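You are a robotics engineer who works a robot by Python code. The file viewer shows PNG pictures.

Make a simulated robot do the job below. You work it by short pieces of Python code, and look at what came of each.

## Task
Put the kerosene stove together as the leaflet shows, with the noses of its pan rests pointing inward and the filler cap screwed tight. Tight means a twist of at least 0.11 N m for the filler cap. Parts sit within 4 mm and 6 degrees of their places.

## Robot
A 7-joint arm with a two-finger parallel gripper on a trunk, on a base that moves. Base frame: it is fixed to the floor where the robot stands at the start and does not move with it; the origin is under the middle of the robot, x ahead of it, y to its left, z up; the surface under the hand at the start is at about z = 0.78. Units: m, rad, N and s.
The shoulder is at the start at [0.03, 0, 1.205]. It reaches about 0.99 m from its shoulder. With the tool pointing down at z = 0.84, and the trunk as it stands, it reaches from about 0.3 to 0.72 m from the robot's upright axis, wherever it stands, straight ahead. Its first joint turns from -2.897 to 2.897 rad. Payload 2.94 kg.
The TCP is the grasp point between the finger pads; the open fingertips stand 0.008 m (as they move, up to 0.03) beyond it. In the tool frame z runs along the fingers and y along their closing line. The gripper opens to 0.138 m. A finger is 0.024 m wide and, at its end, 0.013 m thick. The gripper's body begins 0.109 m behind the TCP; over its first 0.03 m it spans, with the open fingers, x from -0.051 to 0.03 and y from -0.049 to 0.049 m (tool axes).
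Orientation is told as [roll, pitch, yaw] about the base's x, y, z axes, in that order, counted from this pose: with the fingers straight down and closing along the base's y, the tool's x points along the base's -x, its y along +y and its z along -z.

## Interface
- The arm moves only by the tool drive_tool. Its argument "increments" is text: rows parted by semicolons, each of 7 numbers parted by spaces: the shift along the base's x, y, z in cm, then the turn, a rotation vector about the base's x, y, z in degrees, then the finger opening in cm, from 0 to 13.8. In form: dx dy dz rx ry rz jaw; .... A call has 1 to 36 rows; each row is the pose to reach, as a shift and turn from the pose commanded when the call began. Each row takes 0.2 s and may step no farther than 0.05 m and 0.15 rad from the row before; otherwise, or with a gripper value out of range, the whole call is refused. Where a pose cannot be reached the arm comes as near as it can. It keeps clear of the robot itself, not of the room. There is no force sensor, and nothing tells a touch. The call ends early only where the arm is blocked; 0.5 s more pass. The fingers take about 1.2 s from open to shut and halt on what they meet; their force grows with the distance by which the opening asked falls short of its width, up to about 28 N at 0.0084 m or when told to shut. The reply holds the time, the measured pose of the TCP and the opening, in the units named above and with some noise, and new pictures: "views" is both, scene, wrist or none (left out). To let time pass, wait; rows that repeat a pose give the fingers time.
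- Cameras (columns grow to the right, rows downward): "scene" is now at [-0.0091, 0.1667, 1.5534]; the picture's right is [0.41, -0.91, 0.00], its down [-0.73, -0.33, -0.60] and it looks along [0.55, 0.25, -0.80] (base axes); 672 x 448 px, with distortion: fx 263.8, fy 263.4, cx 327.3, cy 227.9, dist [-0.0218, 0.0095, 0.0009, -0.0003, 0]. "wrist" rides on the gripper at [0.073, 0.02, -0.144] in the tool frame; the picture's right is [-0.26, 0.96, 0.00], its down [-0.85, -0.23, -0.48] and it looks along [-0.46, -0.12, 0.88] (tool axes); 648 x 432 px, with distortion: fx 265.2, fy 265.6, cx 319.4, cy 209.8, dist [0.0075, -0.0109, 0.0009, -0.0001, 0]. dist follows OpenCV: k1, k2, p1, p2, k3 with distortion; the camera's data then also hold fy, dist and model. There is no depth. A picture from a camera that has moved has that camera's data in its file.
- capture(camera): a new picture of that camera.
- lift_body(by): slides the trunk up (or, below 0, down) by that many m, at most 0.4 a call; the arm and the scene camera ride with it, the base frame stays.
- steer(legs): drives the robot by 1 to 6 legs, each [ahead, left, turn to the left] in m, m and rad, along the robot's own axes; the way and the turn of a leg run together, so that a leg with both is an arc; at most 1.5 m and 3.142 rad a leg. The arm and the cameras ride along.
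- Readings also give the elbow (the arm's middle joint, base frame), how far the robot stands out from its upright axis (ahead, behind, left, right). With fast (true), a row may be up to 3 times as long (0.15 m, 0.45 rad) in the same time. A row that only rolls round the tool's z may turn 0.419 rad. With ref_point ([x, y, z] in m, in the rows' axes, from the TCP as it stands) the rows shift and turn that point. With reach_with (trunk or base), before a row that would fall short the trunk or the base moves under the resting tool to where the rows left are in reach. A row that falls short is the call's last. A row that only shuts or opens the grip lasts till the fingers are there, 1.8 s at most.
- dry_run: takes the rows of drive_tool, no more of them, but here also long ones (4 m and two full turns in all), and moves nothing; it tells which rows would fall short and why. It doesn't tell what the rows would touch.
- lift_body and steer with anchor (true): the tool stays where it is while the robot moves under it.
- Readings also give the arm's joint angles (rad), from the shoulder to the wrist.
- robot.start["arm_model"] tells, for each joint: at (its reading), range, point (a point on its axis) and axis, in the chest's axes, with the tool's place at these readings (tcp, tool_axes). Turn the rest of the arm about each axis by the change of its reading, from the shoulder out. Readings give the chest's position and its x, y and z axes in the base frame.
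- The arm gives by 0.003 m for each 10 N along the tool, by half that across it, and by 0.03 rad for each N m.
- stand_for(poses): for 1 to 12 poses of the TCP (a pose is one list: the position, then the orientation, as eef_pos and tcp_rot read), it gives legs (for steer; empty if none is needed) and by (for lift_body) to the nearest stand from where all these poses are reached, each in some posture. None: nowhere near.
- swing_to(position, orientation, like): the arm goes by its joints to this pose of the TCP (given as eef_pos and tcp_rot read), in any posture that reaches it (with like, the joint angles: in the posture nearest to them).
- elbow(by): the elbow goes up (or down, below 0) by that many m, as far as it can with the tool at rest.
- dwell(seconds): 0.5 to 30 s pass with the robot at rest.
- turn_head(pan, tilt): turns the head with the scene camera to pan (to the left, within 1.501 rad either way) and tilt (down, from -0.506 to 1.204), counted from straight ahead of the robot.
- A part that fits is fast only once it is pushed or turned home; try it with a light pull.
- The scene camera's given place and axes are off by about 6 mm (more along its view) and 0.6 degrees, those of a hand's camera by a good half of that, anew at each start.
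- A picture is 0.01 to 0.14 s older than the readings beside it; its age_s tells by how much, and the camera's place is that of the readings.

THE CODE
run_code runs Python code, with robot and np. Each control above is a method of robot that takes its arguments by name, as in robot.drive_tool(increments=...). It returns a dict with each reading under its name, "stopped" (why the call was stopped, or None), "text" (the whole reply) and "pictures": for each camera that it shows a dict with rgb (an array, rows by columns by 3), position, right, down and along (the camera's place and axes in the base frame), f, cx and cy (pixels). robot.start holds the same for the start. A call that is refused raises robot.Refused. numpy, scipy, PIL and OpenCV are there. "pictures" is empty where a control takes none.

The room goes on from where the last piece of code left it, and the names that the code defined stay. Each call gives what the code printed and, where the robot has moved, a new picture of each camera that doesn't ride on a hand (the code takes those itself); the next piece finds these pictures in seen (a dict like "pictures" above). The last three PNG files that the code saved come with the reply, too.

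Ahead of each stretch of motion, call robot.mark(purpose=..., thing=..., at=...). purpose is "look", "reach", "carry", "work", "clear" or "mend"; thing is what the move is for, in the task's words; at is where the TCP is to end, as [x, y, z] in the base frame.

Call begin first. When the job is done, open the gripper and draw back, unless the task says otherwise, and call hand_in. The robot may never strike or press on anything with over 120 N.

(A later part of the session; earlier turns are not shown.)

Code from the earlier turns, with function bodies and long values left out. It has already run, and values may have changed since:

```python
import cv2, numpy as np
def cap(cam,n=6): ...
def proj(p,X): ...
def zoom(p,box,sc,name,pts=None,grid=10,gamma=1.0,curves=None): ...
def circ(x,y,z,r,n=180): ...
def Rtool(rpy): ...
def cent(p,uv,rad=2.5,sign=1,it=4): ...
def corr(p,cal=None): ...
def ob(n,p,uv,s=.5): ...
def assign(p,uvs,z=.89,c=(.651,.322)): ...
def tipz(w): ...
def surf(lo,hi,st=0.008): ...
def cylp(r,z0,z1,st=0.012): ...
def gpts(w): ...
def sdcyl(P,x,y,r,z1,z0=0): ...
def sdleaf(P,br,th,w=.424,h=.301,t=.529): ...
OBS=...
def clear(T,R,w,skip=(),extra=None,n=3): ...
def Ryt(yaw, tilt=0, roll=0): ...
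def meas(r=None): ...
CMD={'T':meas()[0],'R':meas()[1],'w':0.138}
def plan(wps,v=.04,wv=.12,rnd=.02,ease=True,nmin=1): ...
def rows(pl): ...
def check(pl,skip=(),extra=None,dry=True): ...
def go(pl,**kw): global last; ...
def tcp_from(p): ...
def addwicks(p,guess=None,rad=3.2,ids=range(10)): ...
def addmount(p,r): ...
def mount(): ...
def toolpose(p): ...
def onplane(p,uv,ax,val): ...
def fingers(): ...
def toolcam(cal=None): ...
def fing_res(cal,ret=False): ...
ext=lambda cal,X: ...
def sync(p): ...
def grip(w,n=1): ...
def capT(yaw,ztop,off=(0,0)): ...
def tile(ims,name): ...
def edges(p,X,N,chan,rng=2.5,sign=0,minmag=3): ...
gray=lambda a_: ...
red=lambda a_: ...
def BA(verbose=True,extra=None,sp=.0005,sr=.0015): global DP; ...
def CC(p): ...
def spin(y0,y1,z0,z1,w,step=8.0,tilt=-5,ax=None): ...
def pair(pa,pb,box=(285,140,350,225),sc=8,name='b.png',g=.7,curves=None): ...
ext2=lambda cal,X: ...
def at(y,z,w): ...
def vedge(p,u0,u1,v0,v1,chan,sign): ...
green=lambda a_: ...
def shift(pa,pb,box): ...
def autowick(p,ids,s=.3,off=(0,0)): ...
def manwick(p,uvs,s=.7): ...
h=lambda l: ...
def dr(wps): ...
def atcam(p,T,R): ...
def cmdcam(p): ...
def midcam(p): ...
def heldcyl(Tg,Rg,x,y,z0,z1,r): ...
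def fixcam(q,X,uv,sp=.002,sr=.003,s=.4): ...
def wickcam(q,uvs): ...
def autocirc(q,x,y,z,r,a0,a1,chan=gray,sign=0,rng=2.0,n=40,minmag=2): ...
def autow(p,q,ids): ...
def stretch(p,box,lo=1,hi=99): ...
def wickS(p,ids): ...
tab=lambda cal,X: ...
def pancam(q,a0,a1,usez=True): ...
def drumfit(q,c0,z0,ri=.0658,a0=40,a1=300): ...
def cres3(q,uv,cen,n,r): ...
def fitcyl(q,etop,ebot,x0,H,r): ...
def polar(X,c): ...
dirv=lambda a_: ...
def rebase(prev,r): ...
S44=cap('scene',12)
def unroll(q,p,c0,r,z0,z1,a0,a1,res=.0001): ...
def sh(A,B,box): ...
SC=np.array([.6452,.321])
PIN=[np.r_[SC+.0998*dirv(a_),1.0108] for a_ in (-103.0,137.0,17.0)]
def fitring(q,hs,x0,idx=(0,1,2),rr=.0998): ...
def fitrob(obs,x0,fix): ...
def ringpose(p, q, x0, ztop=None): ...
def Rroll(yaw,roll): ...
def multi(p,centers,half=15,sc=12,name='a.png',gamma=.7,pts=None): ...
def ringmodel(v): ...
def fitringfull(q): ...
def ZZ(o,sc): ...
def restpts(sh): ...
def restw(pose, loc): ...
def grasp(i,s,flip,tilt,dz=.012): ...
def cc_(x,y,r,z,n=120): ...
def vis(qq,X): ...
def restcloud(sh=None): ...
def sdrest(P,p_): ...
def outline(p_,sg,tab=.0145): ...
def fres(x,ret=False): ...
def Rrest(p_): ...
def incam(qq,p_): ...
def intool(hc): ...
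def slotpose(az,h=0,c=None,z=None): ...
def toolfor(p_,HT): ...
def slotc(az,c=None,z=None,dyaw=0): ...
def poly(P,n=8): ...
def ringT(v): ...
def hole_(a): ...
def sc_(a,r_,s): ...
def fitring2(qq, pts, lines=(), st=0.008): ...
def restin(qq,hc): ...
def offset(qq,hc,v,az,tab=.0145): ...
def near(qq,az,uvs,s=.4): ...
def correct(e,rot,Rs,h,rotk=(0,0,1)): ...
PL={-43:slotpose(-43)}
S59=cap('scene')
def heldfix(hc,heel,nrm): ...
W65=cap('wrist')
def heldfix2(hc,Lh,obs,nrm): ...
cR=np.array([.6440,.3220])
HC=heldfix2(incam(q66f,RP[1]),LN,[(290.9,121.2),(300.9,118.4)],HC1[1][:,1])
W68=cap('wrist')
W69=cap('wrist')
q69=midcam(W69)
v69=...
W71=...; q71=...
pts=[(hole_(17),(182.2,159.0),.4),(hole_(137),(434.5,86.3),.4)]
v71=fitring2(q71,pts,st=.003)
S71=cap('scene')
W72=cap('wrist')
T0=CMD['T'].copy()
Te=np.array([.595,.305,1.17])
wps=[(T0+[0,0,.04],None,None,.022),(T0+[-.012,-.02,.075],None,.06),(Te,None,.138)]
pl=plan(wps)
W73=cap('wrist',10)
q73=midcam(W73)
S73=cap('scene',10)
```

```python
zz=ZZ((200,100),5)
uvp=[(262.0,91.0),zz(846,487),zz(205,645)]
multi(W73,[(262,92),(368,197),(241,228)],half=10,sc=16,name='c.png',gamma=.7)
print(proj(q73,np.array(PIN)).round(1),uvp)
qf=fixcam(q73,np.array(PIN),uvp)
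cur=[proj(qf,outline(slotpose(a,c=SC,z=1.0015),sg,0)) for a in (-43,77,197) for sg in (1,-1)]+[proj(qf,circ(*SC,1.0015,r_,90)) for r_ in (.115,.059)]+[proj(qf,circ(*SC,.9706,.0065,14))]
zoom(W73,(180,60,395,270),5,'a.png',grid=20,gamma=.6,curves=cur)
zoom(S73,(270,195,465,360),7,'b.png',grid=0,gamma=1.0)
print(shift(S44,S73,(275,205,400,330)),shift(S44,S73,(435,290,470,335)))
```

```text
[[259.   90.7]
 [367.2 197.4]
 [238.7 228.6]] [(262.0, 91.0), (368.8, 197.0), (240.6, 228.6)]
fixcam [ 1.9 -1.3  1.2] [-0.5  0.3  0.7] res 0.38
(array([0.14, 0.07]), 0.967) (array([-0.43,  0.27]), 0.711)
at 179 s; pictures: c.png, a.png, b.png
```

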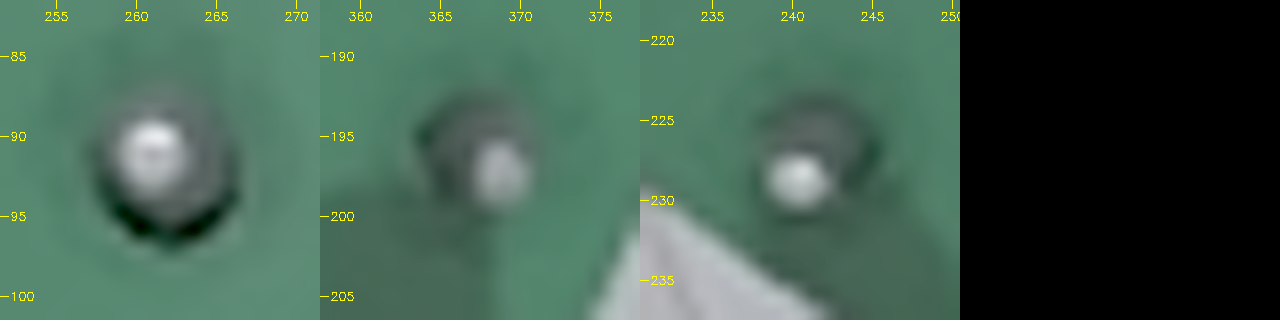

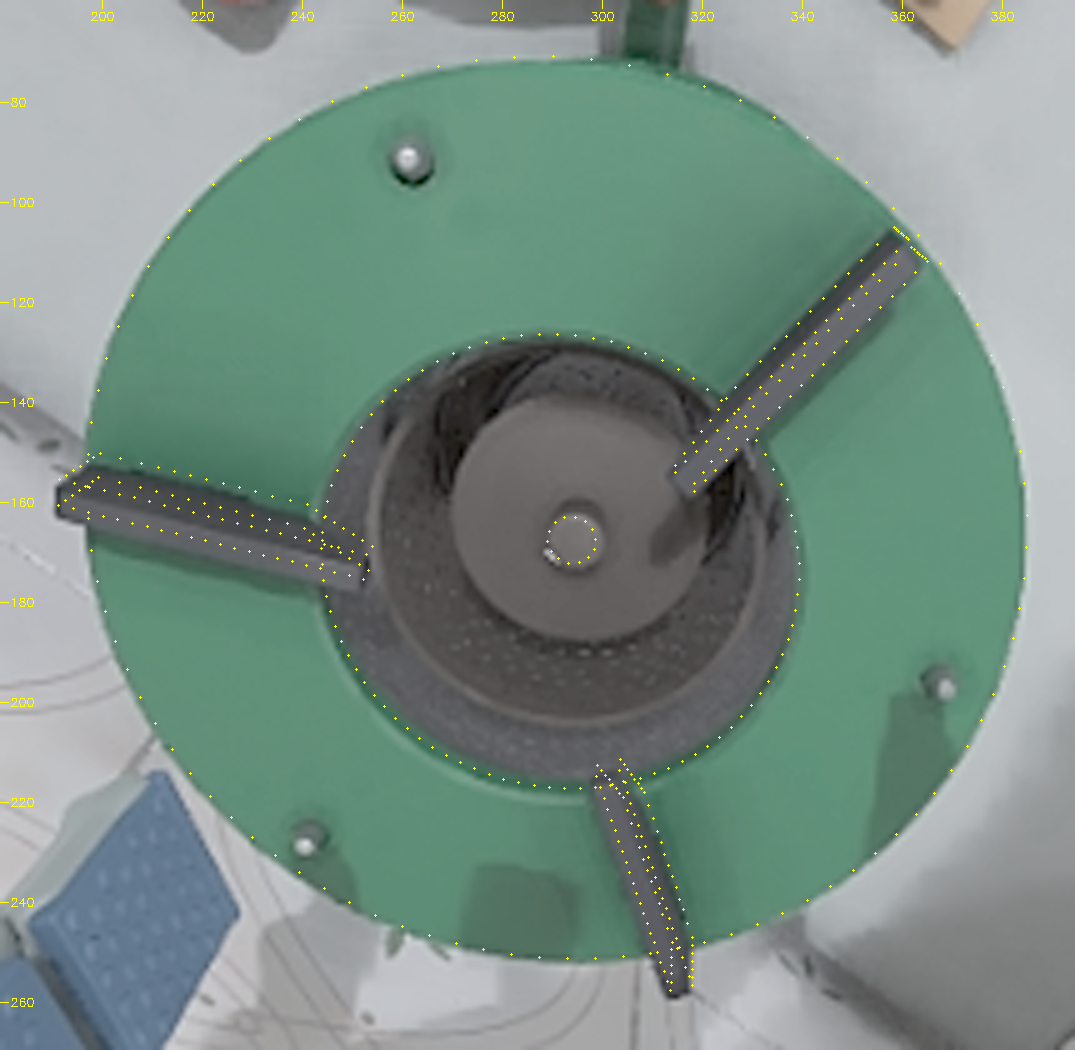

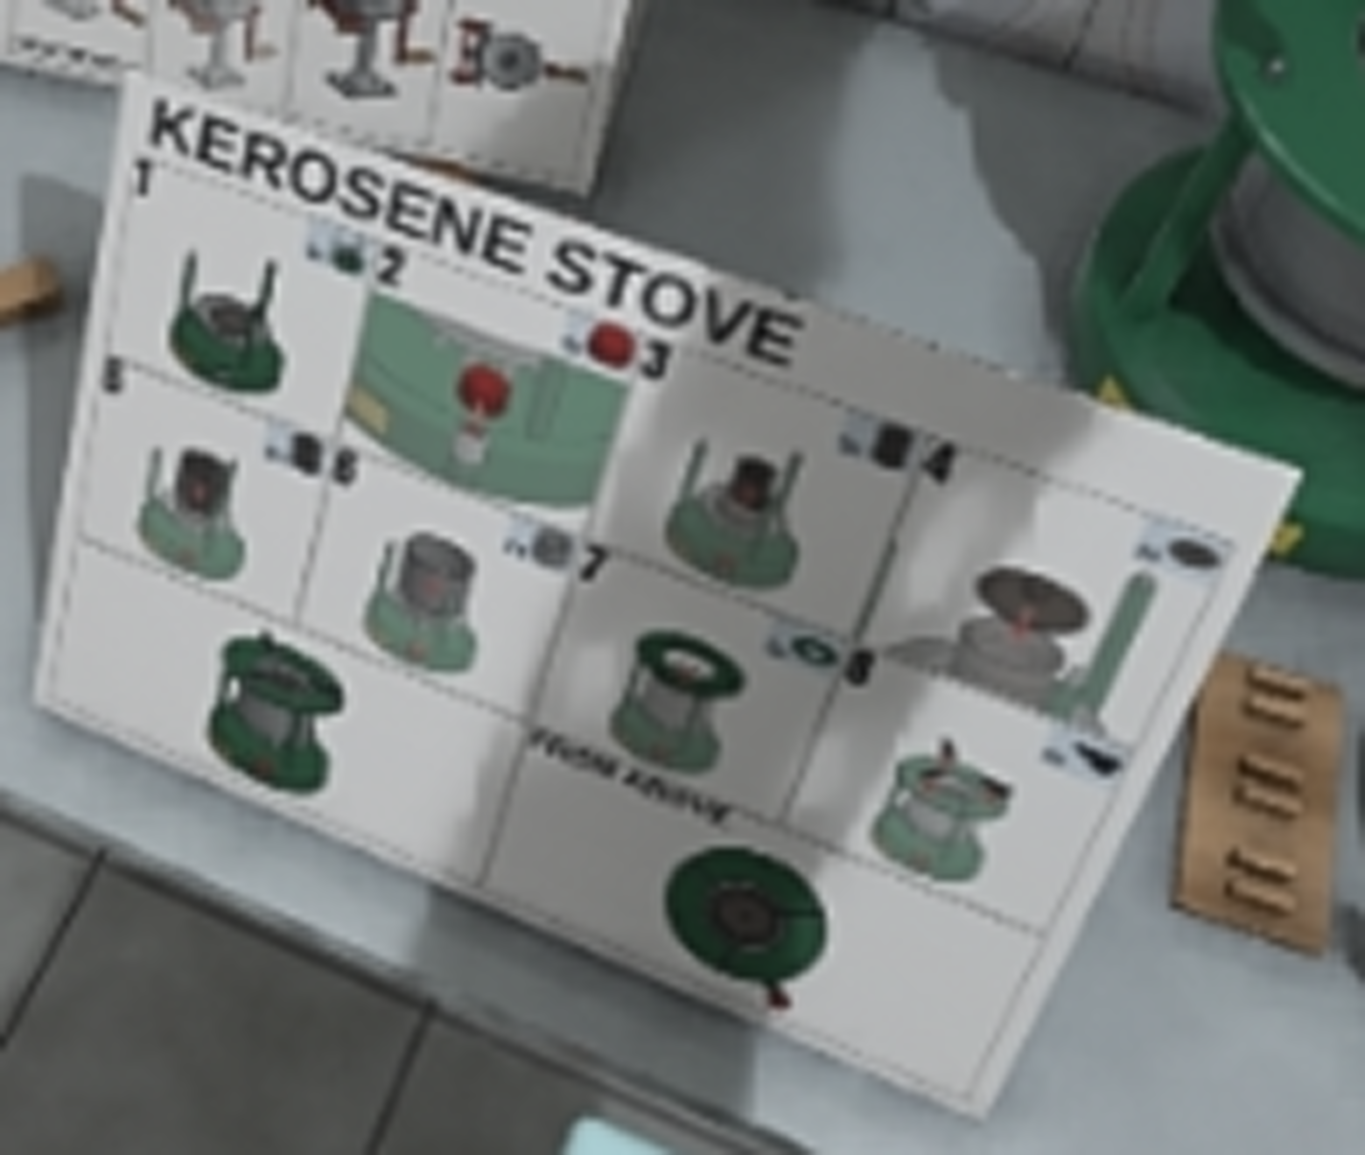

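Request:
hand_in()

```text
Handed in.
```

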